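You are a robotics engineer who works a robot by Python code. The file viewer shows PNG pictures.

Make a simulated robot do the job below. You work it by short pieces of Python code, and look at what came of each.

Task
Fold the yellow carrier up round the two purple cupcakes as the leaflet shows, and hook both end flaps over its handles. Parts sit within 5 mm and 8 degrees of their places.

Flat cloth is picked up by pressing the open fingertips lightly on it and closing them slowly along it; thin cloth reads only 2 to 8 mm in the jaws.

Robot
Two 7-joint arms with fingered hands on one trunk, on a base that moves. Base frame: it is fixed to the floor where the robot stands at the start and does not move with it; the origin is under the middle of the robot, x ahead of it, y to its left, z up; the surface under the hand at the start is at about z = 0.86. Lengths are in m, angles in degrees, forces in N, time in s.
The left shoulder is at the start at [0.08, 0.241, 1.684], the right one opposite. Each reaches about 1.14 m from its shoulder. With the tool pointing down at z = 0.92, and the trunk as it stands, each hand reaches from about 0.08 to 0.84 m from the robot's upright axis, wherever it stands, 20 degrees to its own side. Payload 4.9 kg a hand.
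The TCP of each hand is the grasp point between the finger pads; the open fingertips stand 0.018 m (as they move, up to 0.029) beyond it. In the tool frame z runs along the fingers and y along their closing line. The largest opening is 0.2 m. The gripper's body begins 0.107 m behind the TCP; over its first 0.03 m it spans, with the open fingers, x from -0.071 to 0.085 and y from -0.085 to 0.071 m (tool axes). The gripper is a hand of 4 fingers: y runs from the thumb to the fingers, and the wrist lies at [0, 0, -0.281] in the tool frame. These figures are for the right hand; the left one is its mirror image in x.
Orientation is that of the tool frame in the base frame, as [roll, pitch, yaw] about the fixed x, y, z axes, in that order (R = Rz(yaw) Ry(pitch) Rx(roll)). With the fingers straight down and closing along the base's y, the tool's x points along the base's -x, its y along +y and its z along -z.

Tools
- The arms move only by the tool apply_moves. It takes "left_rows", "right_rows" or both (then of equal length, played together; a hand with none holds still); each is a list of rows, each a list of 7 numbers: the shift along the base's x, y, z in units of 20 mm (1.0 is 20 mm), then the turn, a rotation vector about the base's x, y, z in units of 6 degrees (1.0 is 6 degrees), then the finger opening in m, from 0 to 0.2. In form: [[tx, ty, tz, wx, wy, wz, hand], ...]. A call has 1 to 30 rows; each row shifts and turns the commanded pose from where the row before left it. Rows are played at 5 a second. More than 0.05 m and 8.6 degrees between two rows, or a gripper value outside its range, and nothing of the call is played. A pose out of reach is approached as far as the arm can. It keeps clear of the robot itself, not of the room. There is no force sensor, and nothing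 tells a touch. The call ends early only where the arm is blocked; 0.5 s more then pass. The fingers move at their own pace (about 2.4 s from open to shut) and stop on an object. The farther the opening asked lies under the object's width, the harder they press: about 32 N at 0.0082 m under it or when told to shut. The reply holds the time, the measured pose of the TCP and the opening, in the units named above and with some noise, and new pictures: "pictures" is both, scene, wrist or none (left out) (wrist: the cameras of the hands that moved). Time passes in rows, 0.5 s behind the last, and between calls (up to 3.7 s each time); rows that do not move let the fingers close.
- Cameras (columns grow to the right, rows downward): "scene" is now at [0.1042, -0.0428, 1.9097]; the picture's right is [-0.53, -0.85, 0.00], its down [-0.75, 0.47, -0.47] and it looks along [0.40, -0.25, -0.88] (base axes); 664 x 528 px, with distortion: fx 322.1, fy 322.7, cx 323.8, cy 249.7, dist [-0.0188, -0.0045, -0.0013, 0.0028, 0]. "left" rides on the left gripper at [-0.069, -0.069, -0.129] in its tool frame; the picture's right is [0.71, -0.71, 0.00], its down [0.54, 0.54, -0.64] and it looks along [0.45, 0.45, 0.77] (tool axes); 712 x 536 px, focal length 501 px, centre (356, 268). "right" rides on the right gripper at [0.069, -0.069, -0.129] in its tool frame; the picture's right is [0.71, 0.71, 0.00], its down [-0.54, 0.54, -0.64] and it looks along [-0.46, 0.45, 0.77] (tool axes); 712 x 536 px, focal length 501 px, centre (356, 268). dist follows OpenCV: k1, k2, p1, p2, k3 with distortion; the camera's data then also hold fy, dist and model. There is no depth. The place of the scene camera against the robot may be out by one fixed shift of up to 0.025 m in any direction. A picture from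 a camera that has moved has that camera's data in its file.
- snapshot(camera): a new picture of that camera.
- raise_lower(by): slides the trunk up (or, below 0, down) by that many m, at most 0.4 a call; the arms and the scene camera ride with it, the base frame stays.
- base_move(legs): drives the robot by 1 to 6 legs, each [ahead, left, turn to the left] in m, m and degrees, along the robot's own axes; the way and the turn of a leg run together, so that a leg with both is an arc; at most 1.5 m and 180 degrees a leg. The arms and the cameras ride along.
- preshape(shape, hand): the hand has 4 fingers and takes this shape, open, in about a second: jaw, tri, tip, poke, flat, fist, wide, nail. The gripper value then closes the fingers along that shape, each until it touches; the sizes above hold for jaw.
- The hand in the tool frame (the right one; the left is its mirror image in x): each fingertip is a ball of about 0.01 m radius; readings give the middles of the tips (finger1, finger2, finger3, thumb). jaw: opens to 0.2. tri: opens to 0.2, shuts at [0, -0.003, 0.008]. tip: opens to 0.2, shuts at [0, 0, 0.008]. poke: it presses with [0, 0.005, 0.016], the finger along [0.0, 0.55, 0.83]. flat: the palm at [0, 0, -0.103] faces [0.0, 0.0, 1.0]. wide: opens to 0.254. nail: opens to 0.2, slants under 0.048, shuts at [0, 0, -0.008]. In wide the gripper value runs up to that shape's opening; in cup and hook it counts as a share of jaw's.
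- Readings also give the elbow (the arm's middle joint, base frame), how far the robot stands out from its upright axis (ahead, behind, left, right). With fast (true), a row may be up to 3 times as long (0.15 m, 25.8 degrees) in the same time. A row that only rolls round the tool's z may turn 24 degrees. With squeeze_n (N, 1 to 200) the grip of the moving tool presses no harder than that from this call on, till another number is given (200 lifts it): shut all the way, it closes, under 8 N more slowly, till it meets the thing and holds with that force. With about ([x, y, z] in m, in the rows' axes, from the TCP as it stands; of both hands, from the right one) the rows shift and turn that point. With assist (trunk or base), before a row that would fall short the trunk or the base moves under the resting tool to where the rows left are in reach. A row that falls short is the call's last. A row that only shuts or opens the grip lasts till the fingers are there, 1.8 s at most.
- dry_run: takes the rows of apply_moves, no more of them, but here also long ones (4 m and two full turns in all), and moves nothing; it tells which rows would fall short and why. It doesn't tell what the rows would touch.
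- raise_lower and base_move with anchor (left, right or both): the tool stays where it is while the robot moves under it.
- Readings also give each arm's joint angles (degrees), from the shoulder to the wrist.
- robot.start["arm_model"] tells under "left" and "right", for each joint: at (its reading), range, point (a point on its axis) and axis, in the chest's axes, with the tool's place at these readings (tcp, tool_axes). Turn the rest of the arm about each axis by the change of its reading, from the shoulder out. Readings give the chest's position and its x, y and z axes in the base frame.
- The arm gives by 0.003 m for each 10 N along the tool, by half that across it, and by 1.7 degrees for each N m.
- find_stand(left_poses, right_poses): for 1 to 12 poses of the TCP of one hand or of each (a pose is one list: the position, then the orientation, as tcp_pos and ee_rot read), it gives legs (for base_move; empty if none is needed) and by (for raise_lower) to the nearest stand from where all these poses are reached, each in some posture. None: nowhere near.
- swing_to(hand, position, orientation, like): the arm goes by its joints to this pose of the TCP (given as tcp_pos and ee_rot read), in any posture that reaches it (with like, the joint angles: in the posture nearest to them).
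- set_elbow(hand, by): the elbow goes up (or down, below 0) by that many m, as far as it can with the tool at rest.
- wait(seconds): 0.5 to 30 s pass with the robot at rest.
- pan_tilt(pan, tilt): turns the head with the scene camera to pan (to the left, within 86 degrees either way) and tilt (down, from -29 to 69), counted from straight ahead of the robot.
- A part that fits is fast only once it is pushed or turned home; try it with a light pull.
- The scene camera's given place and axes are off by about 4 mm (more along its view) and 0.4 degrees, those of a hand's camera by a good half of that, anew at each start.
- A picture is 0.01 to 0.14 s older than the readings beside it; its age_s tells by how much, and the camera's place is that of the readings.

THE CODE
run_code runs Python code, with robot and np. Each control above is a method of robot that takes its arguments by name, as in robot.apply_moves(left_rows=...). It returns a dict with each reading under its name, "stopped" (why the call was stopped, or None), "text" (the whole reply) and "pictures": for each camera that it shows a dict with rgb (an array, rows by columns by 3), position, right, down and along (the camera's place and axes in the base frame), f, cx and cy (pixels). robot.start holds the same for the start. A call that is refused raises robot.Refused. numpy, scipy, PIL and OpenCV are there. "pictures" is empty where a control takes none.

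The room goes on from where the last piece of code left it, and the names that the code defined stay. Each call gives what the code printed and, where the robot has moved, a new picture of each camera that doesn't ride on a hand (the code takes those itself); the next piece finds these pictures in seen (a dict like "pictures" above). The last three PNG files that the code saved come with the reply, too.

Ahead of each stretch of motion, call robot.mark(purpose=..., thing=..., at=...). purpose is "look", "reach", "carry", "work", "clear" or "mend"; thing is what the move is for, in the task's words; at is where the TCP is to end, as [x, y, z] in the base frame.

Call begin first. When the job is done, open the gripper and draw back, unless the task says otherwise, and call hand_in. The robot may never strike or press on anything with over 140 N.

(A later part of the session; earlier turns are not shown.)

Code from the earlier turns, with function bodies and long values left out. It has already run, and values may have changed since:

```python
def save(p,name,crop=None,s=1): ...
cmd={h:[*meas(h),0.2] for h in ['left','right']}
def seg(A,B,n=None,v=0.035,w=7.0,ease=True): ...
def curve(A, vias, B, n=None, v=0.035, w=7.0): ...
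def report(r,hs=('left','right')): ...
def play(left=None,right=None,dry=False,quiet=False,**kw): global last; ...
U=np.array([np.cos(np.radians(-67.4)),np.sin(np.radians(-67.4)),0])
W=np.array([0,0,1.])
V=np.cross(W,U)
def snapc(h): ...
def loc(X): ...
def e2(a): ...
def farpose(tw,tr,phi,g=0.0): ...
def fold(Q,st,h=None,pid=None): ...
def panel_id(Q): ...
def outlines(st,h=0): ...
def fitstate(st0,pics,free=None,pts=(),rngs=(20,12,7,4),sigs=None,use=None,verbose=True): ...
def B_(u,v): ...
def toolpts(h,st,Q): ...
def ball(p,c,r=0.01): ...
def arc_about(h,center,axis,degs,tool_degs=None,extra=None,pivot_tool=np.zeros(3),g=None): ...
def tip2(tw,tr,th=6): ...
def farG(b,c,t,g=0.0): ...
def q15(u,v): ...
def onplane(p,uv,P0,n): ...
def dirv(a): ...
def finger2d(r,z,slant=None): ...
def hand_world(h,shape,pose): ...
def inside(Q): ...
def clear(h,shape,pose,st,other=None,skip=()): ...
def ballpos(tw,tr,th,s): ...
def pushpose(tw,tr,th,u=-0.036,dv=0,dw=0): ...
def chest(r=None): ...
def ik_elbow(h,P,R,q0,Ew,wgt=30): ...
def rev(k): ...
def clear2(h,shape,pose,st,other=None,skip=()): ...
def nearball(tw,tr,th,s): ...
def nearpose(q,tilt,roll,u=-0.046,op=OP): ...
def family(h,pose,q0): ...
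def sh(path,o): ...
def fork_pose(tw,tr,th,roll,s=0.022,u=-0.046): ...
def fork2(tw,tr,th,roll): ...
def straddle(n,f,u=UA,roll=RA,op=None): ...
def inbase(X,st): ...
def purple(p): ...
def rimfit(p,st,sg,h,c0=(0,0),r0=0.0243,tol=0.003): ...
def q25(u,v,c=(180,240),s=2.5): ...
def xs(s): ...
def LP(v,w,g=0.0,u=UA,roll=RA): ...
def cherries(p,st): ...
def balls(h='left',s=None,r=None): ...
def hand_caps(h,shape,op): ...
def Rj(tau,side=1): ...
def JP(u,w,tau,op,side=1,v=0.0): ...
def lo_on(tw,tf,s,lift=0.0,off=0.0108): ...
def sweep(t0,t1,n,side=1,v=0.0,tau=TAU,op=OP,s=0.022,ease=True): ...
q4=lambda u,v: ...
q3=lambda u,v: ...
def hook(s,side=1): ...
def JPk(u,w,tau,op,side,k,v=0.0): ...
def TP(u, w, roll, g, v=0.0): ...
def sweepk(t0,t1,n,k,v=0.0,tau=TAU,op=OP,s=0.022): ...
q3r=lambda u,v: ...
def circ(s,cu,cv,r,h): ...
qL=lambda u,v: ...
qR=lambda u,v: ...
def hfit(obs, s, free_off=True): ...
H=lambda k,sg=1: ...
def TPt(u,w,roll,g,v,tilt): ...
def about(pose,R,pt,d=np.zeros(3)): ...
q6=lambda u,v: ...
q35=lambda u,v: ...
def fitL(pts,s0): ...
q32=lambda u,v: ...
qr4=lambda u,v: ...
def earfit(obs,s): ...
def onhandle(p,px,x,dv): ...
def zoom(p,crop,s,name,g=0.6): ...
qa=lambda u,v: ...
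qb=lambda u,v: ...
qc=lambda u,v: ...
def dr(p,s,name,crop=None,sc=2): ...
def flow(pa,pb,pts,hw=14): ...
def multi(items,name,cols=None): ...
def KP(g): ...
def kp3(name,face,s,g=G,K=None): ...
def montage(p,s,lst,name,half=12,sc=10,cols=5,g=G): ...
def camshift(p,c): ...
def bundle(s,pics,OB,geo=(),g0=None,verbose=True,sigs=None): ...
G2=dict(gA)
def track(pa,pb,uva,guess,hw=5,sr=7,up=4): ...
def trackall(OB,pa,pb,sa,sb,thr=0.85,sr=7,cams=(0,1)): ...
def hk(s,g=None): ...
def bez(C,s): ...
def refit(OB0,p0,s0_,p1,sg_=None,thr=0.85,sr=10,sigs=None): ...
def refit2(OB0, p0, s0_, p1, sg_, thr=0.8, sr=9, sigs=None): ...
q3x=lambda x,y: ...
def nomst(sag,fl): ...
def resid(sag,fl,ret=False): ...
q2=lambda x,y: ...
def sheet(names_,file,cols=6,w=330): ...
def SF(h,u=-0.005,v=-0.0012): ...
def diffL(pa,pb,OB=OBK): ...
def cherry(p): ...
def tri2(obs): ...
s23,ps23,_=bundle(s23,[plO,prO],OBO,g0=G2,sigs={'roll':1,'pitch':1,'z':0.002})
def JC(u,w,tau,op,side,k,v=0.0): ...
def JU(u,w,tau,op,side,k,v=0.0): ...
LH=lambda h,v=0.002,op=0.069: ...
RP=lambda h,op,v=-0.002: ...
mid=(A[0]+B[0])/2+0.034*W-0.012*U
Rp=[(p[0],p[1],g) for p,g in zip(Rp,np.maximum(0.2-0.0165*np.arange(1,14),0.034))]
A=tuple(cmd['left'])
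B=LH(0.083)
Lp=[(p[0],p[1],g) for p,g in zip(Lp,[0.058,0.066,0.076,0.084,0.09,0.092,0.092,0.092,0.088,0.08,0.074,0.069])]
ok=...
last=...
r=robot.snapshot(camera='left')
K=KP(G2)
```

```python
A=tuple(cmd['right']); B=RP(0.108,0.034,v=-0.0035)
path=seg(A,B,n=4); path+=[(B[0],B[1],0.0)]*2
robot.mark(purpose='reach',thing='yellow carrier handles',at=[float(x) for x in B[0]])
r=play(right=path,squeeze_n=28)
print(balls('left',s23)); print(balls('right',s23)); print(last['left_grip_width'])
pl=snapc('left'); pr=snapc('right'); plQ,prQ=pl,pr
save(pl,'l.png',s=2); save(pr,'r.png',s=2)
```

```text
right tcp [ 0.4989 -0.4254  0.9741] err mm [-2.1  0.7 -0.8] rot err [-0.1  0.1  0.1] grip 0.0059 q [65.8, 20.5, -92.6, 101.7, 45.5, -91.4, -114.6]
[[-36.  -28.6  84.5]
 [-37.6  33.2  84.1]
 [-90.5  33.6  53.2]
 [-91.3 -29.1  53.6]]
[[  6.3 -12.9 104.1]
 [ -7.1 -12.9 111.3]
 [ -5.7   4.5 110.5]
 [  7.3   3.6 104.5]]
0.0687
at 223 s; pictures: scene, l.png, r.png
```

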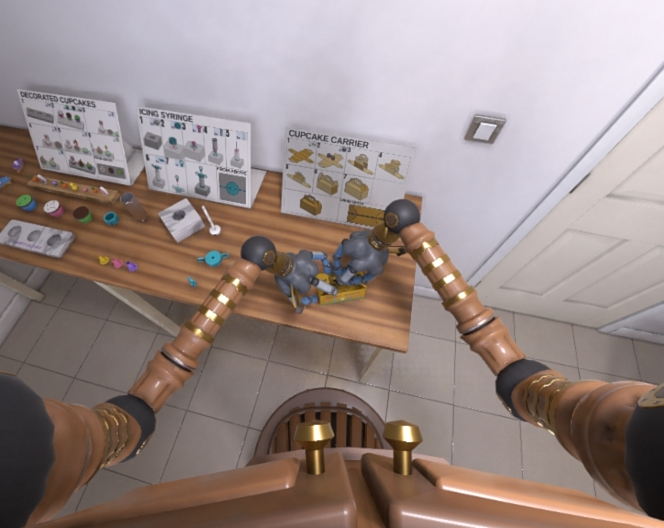

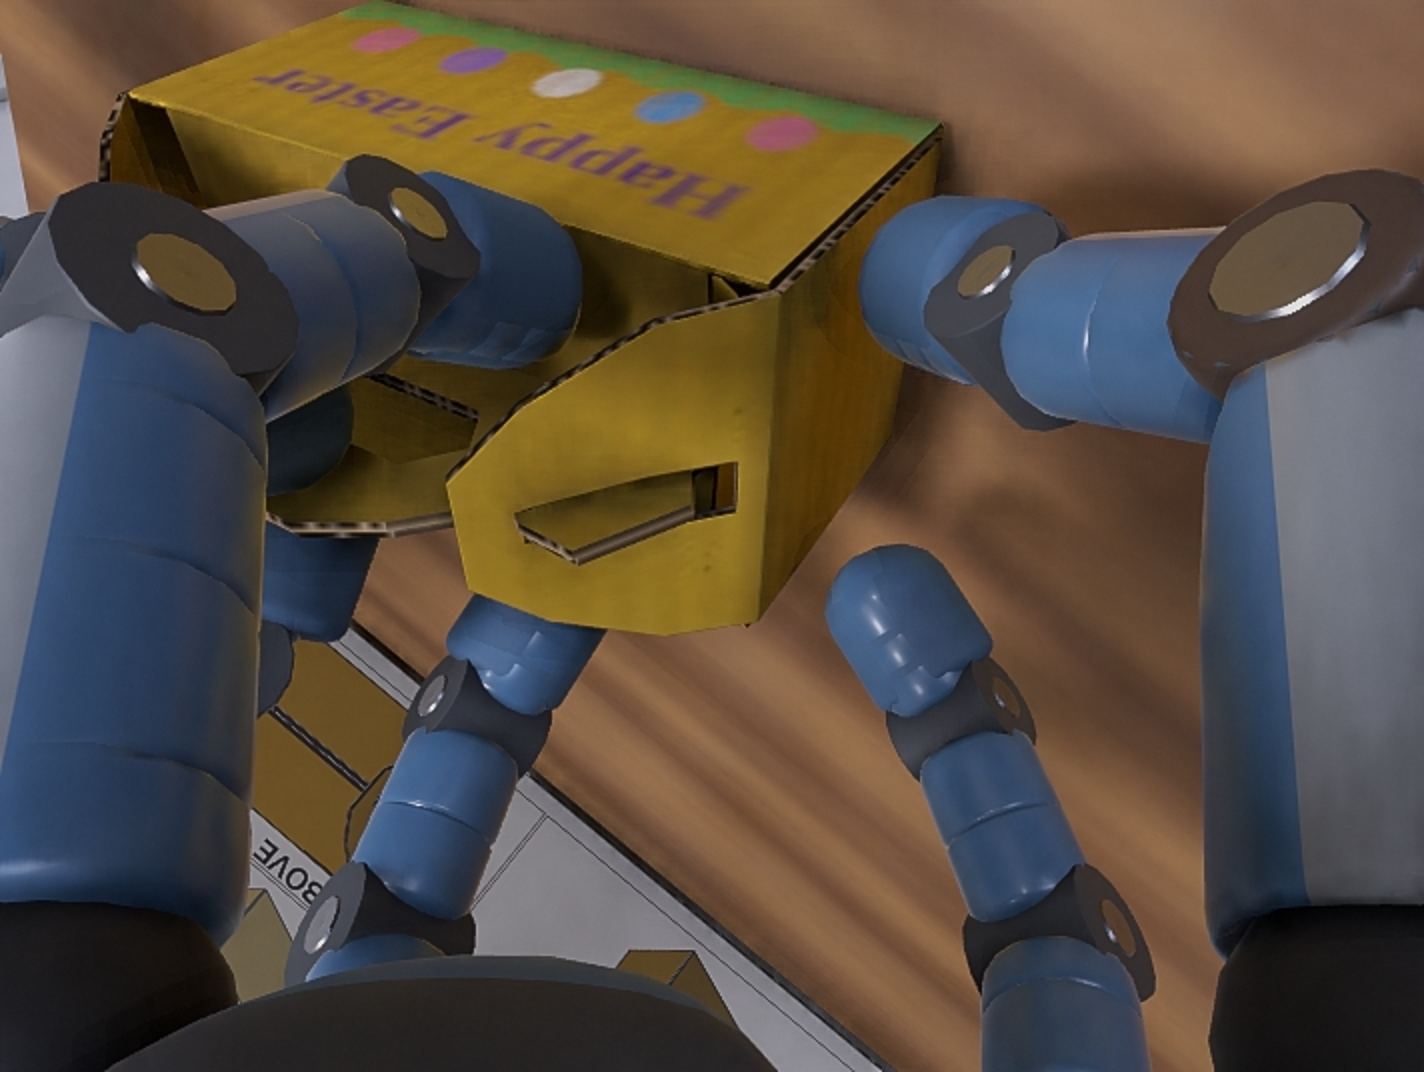

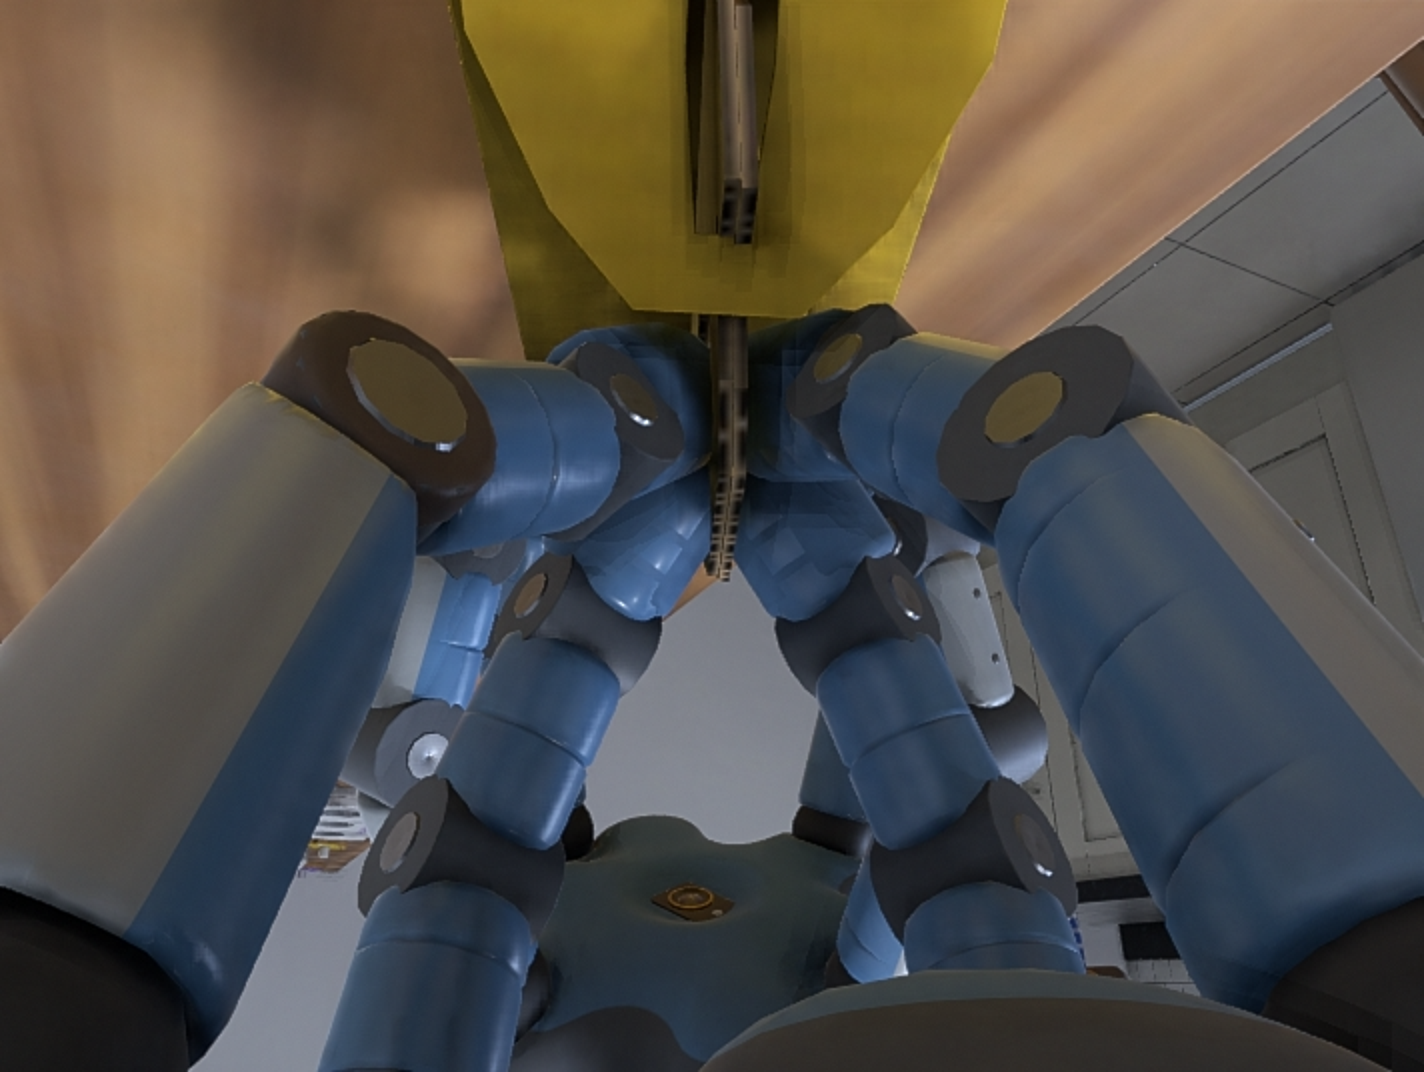

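```python
O1=[(0,'w0LN',-1,np.array([939,124])/2-0.25),(0,'w1LN',-1,np.array([770,283])/2-0.25),(0,'w1RN',-1,np.array([130,92])/2-0.25),(0,'r0RN',-1,np.array([166,107])/2-0.25),(0,'r0LN',-1,np.array([709,272])/2-0.25),
    (0,'f3LN',-1,np.array([449,483])/2-0.25),(0,'f3LF',-1,np.array([467,590])/2-0.25),(0,'s1LN',-1,np.array([738,463])/2-0.25),(0,'s1LF',-1,np.array([736,511])/2-0.25),(0,'e2LN',-1,np.array([575,552])/2-0.25),(0,'e1LN',-1,np.array([692,507])/2-0.25),
    (1,'f3RF',-1,np.array([633,307])/2-0.25),(1,'f3RN',-1,np.array([808,317])/2-0.25),(1,'f2RF',-1,np.array([549,207])/2-0.25),(1,'f2RN',-1,np.array([895,229])/2-0.25),(1,'f1RF',-1,np.array([465,33])/2-0.25),(1,'f1RN',-1,np.array([993,64])/2-0.25),(1,'s3RF',-1,np.array([695,234])/2-0.25)]
s24,ps24,_=bundle(s23,[plQ,prQ],O1,g0=G2,sigs={'roll':3,'pitch':3,'z':0.003}); hk(s24)
lstL=[('w0LN',-1),('w1LN',-1),('w1RN',-1),('r0RN',-1),('r0LN',-1),('f1LN',-1),('f2LN',-1),('f3LN',-1),('f3LF',-1),('f1LF',-1),('b1LF',-1),('b1LN',-1),('s1LN',-1),('s1LF',-1),('e1LN',-1),('e2LN',-1),('e3LN',-1),('o1LN',-1),('o2LN',-1),('h2LN',-1),('h1LN',-1),('f1RN',1),('w0RN',-1),('r1RN',-1)]
lstR=[('f3RF',-1),('f3RN',-1),('f2RF',-1),('f2RN',-1),('f1RF',-1),('f1RN',-1),('s3RF',-1),('s3RN',-1),('e2RF',-1),('e2RN',-1),('e3RF',-1),('e3RN',-1)]
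pxL=montage(ps24[0],s24,lstL,'a.png',g=G2,cols=6); pxR=montage(ps24[1],s24,lstR,'b.png',g=G2,cols=6)
dr(ps24[0],s24,'l.png',(30,0,500,330),3)
```

```text
{'x': (0.4962, 0.0014), 'y': (-0.4201, 0.0017), 'z': (0.8594, 0.0011), 'yaw': (-79.6, 0.3), 'roll': (-1.7, 0.3), 'pitch': (0.3, 0.3), 'Fw': (88.7, 10.0), 'Fr': (99.0, 10.0), 'Fh': (-92.5, 10.0), 'Nw': (91.6, 0.3), 'Nr': (95.1, 0.7), 'Nh': (-99.0, 0.6), 'Rw': (91.1, 2.0), 'Rf': (32.2, 2.9), 'Lw': (88.6, 0.2), 'Lf': (43.2, 0.6)}
cams [array([-1. ,  0. , -0.8]), array([ 1.2, -0. ,  0.9])] {}
[('r0RN', [-1.8, 0.1]), ('f3LF', [1.3, 0.1]), ('s1LN', [0.1, -1.0]), ('e1LN', [-0.2, -2.2]), ('f3RF', [-0.8, 1.8]), ('f3RN', [-1.0, 1.3]), ('f2RF', [0.1, 1.0]), ('f1RF', [1.1, -0.6]), ('s3RF', [0.4, -2.6])] rms 0.9324189612263638
crease F,N [ 3.7 61.3] [-0.2 61.9] bar F,N [ -0.5 107.1] [ -2.1 107.9] roof sag F,N 7.8 6.7
R hinge [68.8 66.9] [('e3F', np.float64(38.5), np.float64(-1.4)), ('h1F', np.float64(56.5), np.float64(-8.1)), ('e3N', np.float64(39.1), np.float64(-1.0)), ('h1N', np.float64(57.2), np.float64(-7.7))]
L hinge [-71.8  66.9] [('e3F', np.float64(40.3), np.float64(2.0)), ('h1F', np.float64(59.1), np.float64(-1.9)), ('e3N', np.float64(40.8), np.float64(2.5)), ('h1N', np.float64(59.7), np.float64(-1.4))]
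at 223 s; pictures: a.png, b.png, l.png
```

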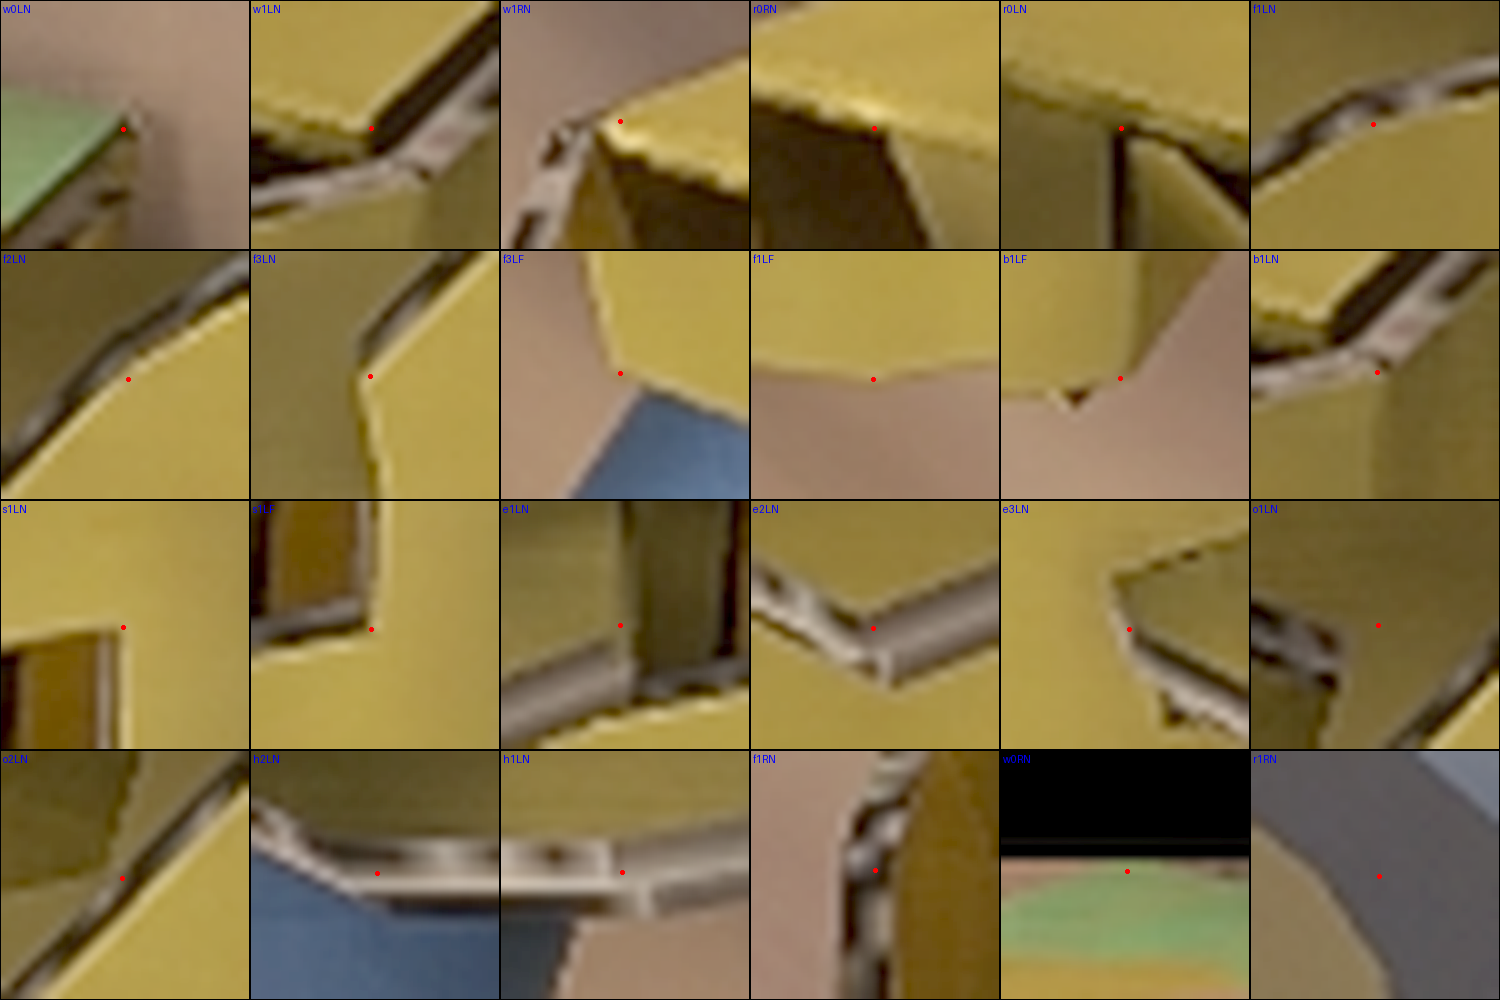

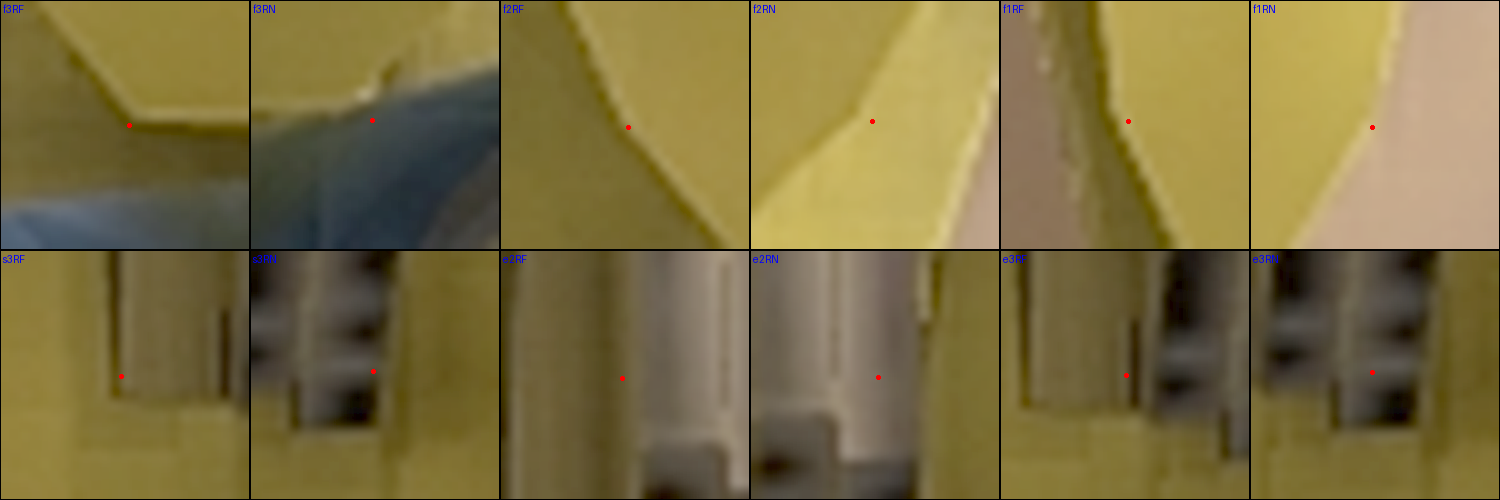

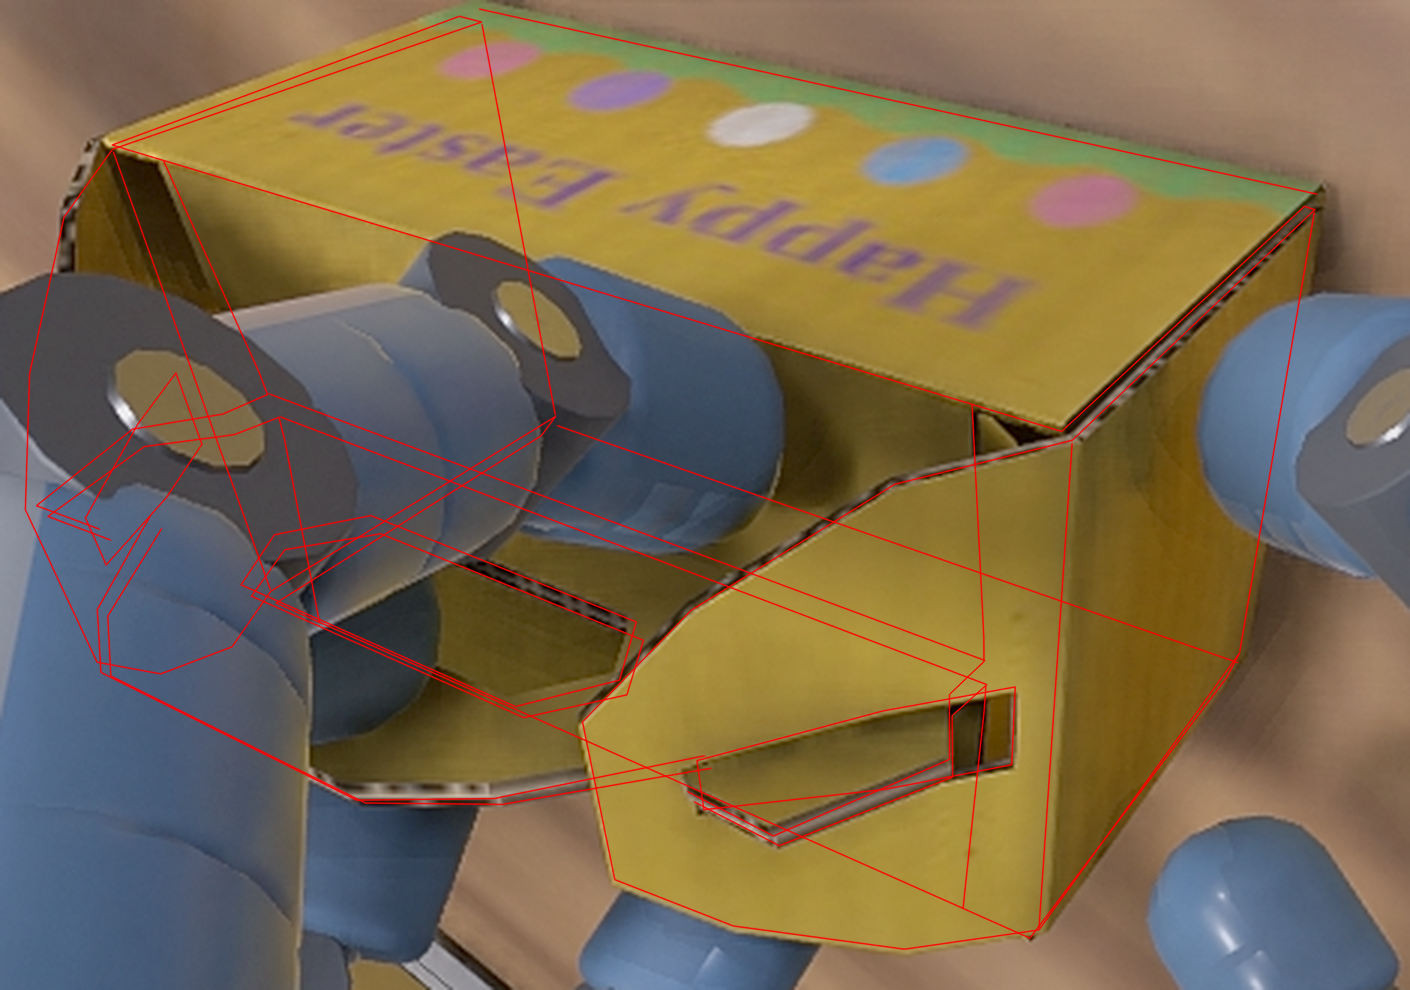

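```python
L_=lambda n,x,y,f=-1:(0,n,f,pxL(n,x,y)); R_=lambda n,x,y,f=-1:(1,n,f,pxR(n,x,y))
OBQ=[L_('w0LN',126,120),L_('w1LN',370,130),L_('w1RN',606,120),L_('r0RN',883,130),L_('r0LN',1117,127),L_('f1LN',1378,118),L_('f2LN',128,370),L_('f3LN',362,380),L_('f3LF',615,375),L_('f1LF',874,380),L_('b1LF',1125,378),L_('b1LN',1380,376),
     L_('s1LN',120,630),L_('s1LF',370,630),L_('e1LN',624,630),L_('e2LN',868,622),L_('e3LN',1135,635),L_('o1LN',1343,630),L_('h2LN',318,842),L_('h1LN',605,842),
     R_('f3RF',130,122),R_('f3RN',365,103),R_('f2RF',622,130),R_('f2RN',858,112),R_('f1RF',1115,115),R_('f1RN',1378,118),R_('s3RF',115,400),R_('e2RF',643,445),R_('e2RN',915,462),R_('e3RF',1150,418),R_('e3RN',1415,428)]
s24[12:14]=[89,43]
s24,ps24,_=bundle(s24,[plQ,prQ],OBQ,g0=G2,sigs={'roll':3,'pitch':3,'z':0.003,'Fw':1}); hk(s24)
print(balls('left',s24)); print(balls('right',s24))
```

```text
{'x': (0.4961, 0.0013), 'y': (-0.4197, 0.0013), 'z': (0.8601, 0.0011), 'yaw': (-79.5, 0.2), 'roll': (-1.7, 0.3), 'pitch': (0.0, 0.3), 'Fw': (88.8, 1.0), 'Fr': (98.7, 1.0), 'Fh': (-91.2, 2.0), 'Nw': (91.8, 0.1), 'Nr': (93.7, 0.4), 'Nh': (-100.0, 0.3), 'Rw': (89.3, 0.3), 'Rf': (37.5, 1.9), 'Lw': (88.7, 0.1), 'Lf': (43.3, 0.4)}
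cams [array([-1. ,  0.4, -1. ]), array([ 1. , -0.4,  0.8])] {}
[('r0RN', [-2.0, -0.0]), ('r0LN', [1.0, 0.3]), ('e3LN', [-2.1, -1.7]), ('o1LN', [2.0, -0.1]), ('h2LN', [2.3, 0.2]), ('f3RN', [-0.4, 1.3]), ('s3RF', [0.1, -2.3]), ('e3RN', [-0.5, 1.1])] rms 0.809409314440643
crease F,N [ 3.6 61.5] [ 0.  62.7] bar F,N [ -1.5 107.2] [ -3.6 108.5] roof sag F,N 7.5 5.5
R hinge [71.  66.9] [('e3F', np.float64(39.9), np.float64(-0.8)), ('h1F', np.float64(58.3), np.float64(-6.4)), ('e3N', np.float64(40.9), np.float64(-0.0)), ('h1N', np.float64(59.3), np.float64(-5.6))]
L hinge [-71.6  66.9] [('e3F', np.float64(40.2), np.float64(2.4)), ('h1F', np.float64(59.1), np.float64(-1.5)), ('e3N', np.float64(41.2), np.float64(3.3)), ('h1N', np.float64(60.0), np.float64(-0.6))]
[[-32.2 -27.2  83.2]
 [-36.4  34.5  84.9]
 [-89.2  33.8  53.9]
 [-87.5 -29.   52.3]]
[[  9.4 -10.4 103.4]
 [ -4.  -11.2 110.6]
 [ -3.3   6.3 110.4]
 [  9.7   6.1 104.3]]
at 223 s; pictures: none, as the robot has not moved
```

```python
A=tuple(cmd['left']); B=(A[0]-0.002*V-0.007*W,A[1],0.069); Cc=(B[0]-0.007*W,A[1],0.069)
Rup=(cmd['right'][0]+0.008*W,cmd['right'][1],0.006)
print(clear2('left','jaw',Cc,s24,('right','jaw',Rup),skip=(2,3,12,13)))
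robot.mark(purpose='work',thing='yellow carrier',at=[float(x) for x in Cc[0]])
r=play(left=seg(A,B,n=2,ease=False)+seg(B,Cc,n=3,ease=False))
report(last); print(balls('left',s24)); print(balls('right',s24))
pl=snapc('left'); pr=snapc('right'); plR,prR=pl,pr
def refit3(OB0,p0,s0_,p1,sg_=None,thr=0.8,sr=12):
    sg_=s0_ if sg_ is None else sg_
    o=trackall(OB0,p0,p1,s0_,sg_,thr=thr,sr=sr); print(len(o),'lost',[a[1] for a in OB0 if a[1] not in [b[1] for b in o if b[0]==a[0]]])
    s_,ps_,_=bundle(sg_,list(p1),o,g0=G2,sigs={'roll':3,'pitch':3,'z':0.003,'Fw':1.5,'Fr':3}); hk(s_); return s_,ps_,o
s25,ps25,OBR=refit3(OBQ,(plQ,prQ),s24,(pl,pr))
save(pl,'l.png',s=2); save(pr,'r.png',s=2)
```

```text
{'card': (3, 33, 'Lwall'), 'cup': 15, 'leaf': 230, 'table': (28, 23), 'hand': (22, 0, 11)}
left tcp [ 0.4889 -0.3546  0.9288] err mm [0.4 2.3 8.9] rot err [-1.5 -0.4 -0.2] grip 0.0695 q [-88.4, -19.2, 59.9, 103.3, 40.1, -71.8, -4.6]
left tcp [ 0.4889 -0.3546  0.9288] err mm [0.4 2.3 8.9] rot err [-1.5 -0.4 -0.2] grip 0.0695 q [-88.4, -19.2, 59.9, 103.3, 40.1, -71.8, -4.6]
right tcp [ 0.4985 -0.4268  0.9733] err mm [-2.5 -0.7 -1.6] rot err [-0.1  0.   0.3] grip 0.006 q [65.8, 20.6, -92.7, 101.4, 45.3, -91.2, -114.9]
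[[-32.8 -28.4  78.6]
 [-34.3  33.8  80.5]
 [-89.   34.   46.7]
 [-87.5 -28.8  45. ]]
[[ 10.5 -11.8 102.3]
 [ -1.4 -12.2 109. ]
 [ -2.3   4.7 111.4]
 [ 11.    5.5 103.5]]
31 lost []
{'x': (0.499, 0.0013), 'y': (-0.4214, 0.0014), 'z': (0.8585, 0.0012), 'yaw': (-78.7, 0.3), 'roll': (-0.1, 0.3), 'pitch': (-0.3, 0.3), 'Fw': (88.8, 1.3), 'Fr': (98.0, 1.1), 'Fh': (-90.4, 2.7), 'Nw': (91.7, 0.1), 'Nr': (93.4, 0.4), 'Nh': (-99.7, 0.3), 'Rw': (90.0, 0.3), 'Rf': (35.0, 2.1), 'Lw': (88.7, 0.1), 'Lf': (43.3, 0.5)}
cams [array([-0.9,  0.8, -1. ]), array([ 0.8, -0.8,  1.5])] {}
[('w1LN', [1.0, 0.1]), ('r0RN', [-1.8, 0.3]), ('f2LN', [0.4, 1.3]), ('f3LN', [1.2, 0.1]), ('f3LF', [-1.7, -1.4]), ('f1LF', [-9.3, 0.8]), ('s1LF', [1.2, -0.2]), ('e1LN', [-1.1, -0.2]), ('e3LN', [-2.0, -1.7]), ('o1LN', [2.1, -0.0]), ('h2LN', [1.9, 0.2]), ('f3RF', [-1.0, 0.3]), ('f2RN', [-0.6, 1.8]), ('f1RF', [1.1, 0.5]), ('f1RN', [0.5, -2.3]), ('s3RF', [-0.8, -1.3])] rms 1.50053371143691
crease F,N [ 3.5 61.8] [-0.  62.9] bar F,N [ -1.6 107.6] [ -3.8 108.7] roof sag F,N 6.8 5.1
R hinge [70.1 66.9] [('e3F', np.float64(39.6), np.float64(-1.1)), ('h1F', np.float64(57.8), np.float64(-7.3)), ('e3N', np.float64(40.6), np.float64(-0.5)), ('h1N', np.float64(58.8), np.float64(-6.6))]
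L hinge [-71.6  66.9] [('e3F', np.float64(40.5), np.float64(2.6)), ('h1F', np.float64(59.3), np.float64(-1.2)), ('e3N', np.float64(41.3), np.float64(3.4)), ('h1N', np.float64(60.2), np.float64(-0.5))]
at 225 s; pictures: scene, l.png, r.png
```

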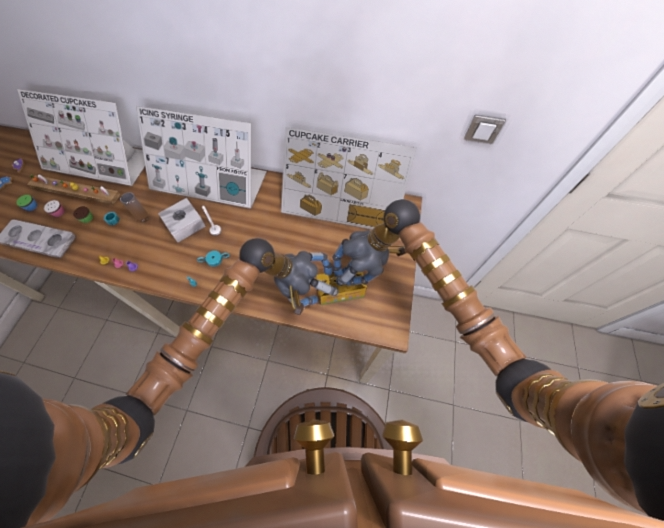

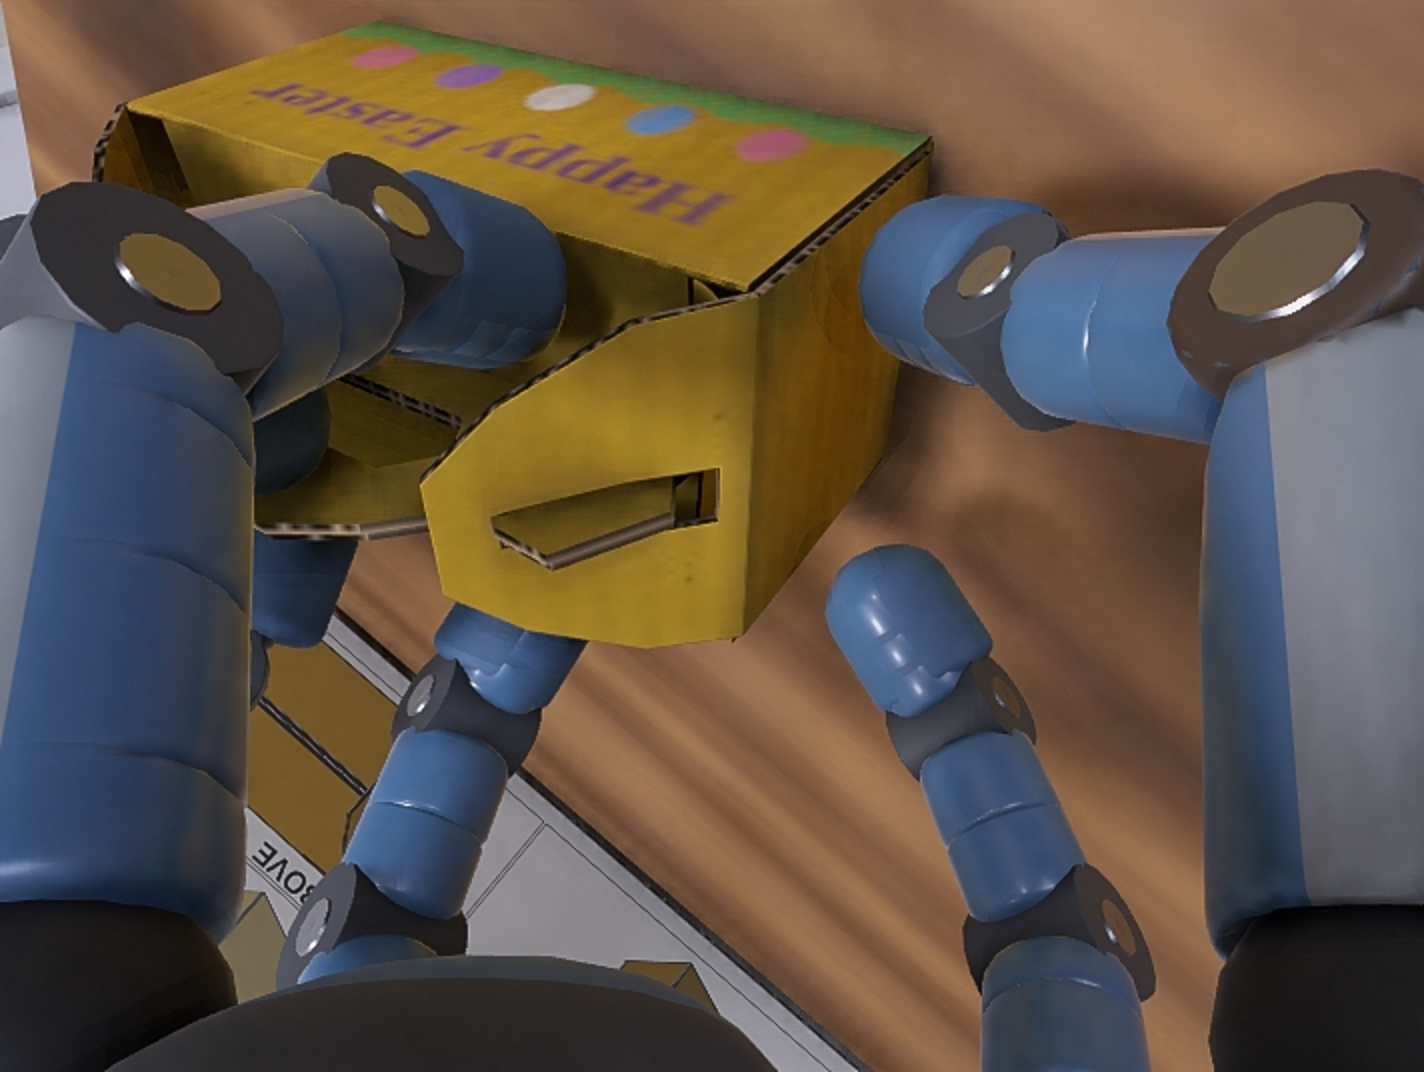

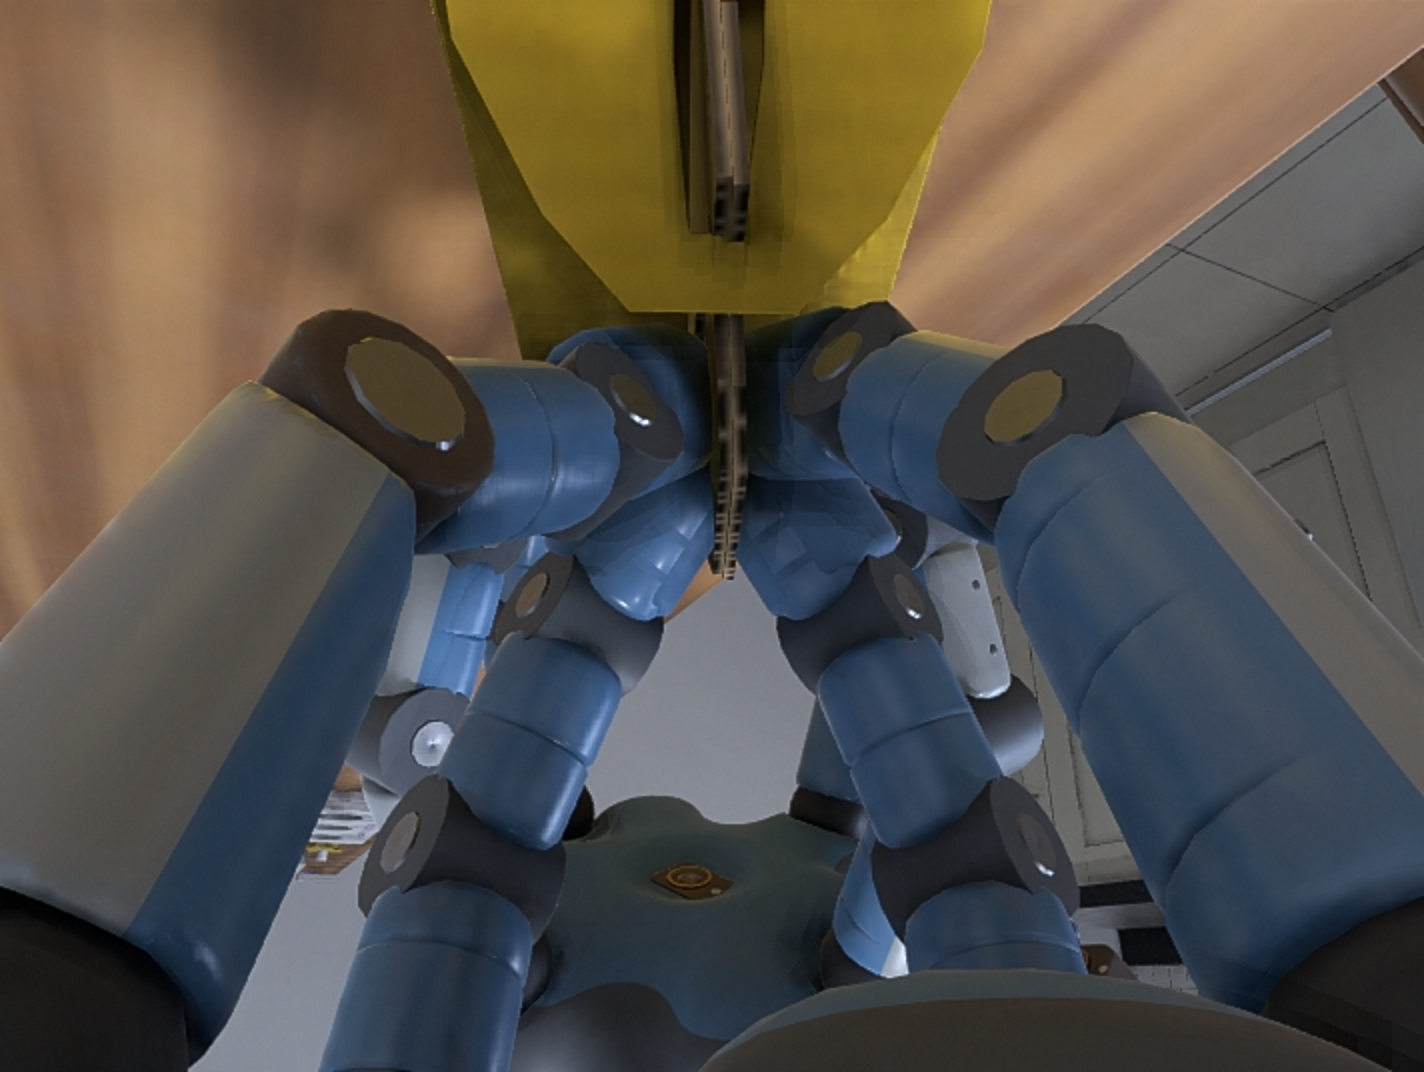

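```python
A=tuple(cmd['right']); B=(A[0]+0.007*W+0.001*V,A[1],0.0)
Al=tuple(cmd['left']); Bl=(Al[0]-0.002*W,Al[1],0.069)
robot.mark(purpose='work',thing='yellow carrier handles',at=[float(x) for x in B[0]])
r=play(left=seg(Al,Bl,n=4,ease=False),right=seg(A,B,n=4,ease=False))
print(balls('left',s25)); print(balls('right',s25))
pl=snapc('left'); pr=snapc('right'); plS,prS=pl,pr
OBR=[a for a in OBR if a[1]!='f1LF']
s26,ps26,OBS=refit3(OBR,(plR,prR),s25,(pl,pr))
save(pl,'l.png',s=2); save(pr,'r.png',s=2)
```

```text
left tcp [ 0.4893 -0.3558  0.93  ] err mm [ 0.8  1.1 12.1] rot err [-2.1 -0.   0.1] grip 0.0681 q [-88.2, -19.2, 60.1, 103.3, 40.8, -71.8, -4.9]
right tcp [ 0.4989 -0.4243  0.9763] err mm [-3.1  1.6 -5.6] rot err [-0.3 -0.1  0.2] grip 0.0062 q [65.3, 20.6, -92.5, 101.9, 45.2, -91.6, -114.3]
[[-33.6 -27.9  82.9]
 [-35.6  37.8  80.6]
 [-89.1  33.9  48.6]
 [-88.2 -28.9  49.2]]
[[  6.5 -10.8 107.2]
 [ -5.5 -10.8 113.9]
 [ -5.3   6.5 115. ]
 [  7.3   6.6 107.9]]
21 lost ['r0LN', 'f3RF', 'f3RN', 'f1RF', 's3RF', 'e2RF', 'e2RN', 'e3RF', 'e3RN']
{'x': (0.5002, 0.0014), 'y': (-0.4223, 0.0018), 'z': (0.8597, 0.0011), 'yaw': (-78.0, 0.3), 'roll': (-0.1, 0.3), 'pitch': (-2.1, 0.3), 'Fw': (88.8, 1.5), 'Fr': (98.0, 3.0), 'Fh': (-90.4, 10.0), 'Nw': (91.8, 0.2), 'Nr': (92.9, 0.5), 'Nh': (-99.3, 0.4), 'Rw': (92.5, 2.0), 'Rf': (15.4, 2.7), 'Lw': (89.0, 0.2), 'Lf': (42.4, 0.6)}
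cams [array([-0.7,  0.2, -1. ]), array([ 0.7, -0.1,  0.7])] {}
[('w1LN', [1.4, 0.4]), ('r0RN', [-1.8, -0.1]), ('f2LN', [0.5, 1.1]), ('f3LN', [1.0, 0.5]), ('f3LF', [-5.4, -2.1]), ('e3LN', [-2.1, -1.6]), ('o1LN', [2.0, 0.2]), ('h2LN', [3.7, 0.8]), ('h1LN', [-1.2, 0.4])] rms 1.3294530382358658
crease F,N [ 3.5 61.9] [ 0.  63.1] bar F,N [ -1.6 107.6] [ -3.7 109. ] roof sag F,N 6.8 4.7
R hinge [67.1 66.8] [('e3F', np.float64(36.7), np.float64(-9.9)), ('h1F', np.float64(52.3), np.float64(-21.1)), ('e3N', np.float64(38.0), np.float64(-9.4)), ('h1N', np.float64(53.7), np.float64(-20.7))]
L hinge [-71.4  66.9] [('e3F', np.float64(40.3), np.float64(2.3)), ('h1F', np.float64(59.1), np.float64(-1.8)), ('e3N', np.float64(41.4), np.float64(3.2)), ('h1N', np.float64(60.2), np.float64(-0.8))]
at 226 s; pictures: scene, l.png, r.png
```

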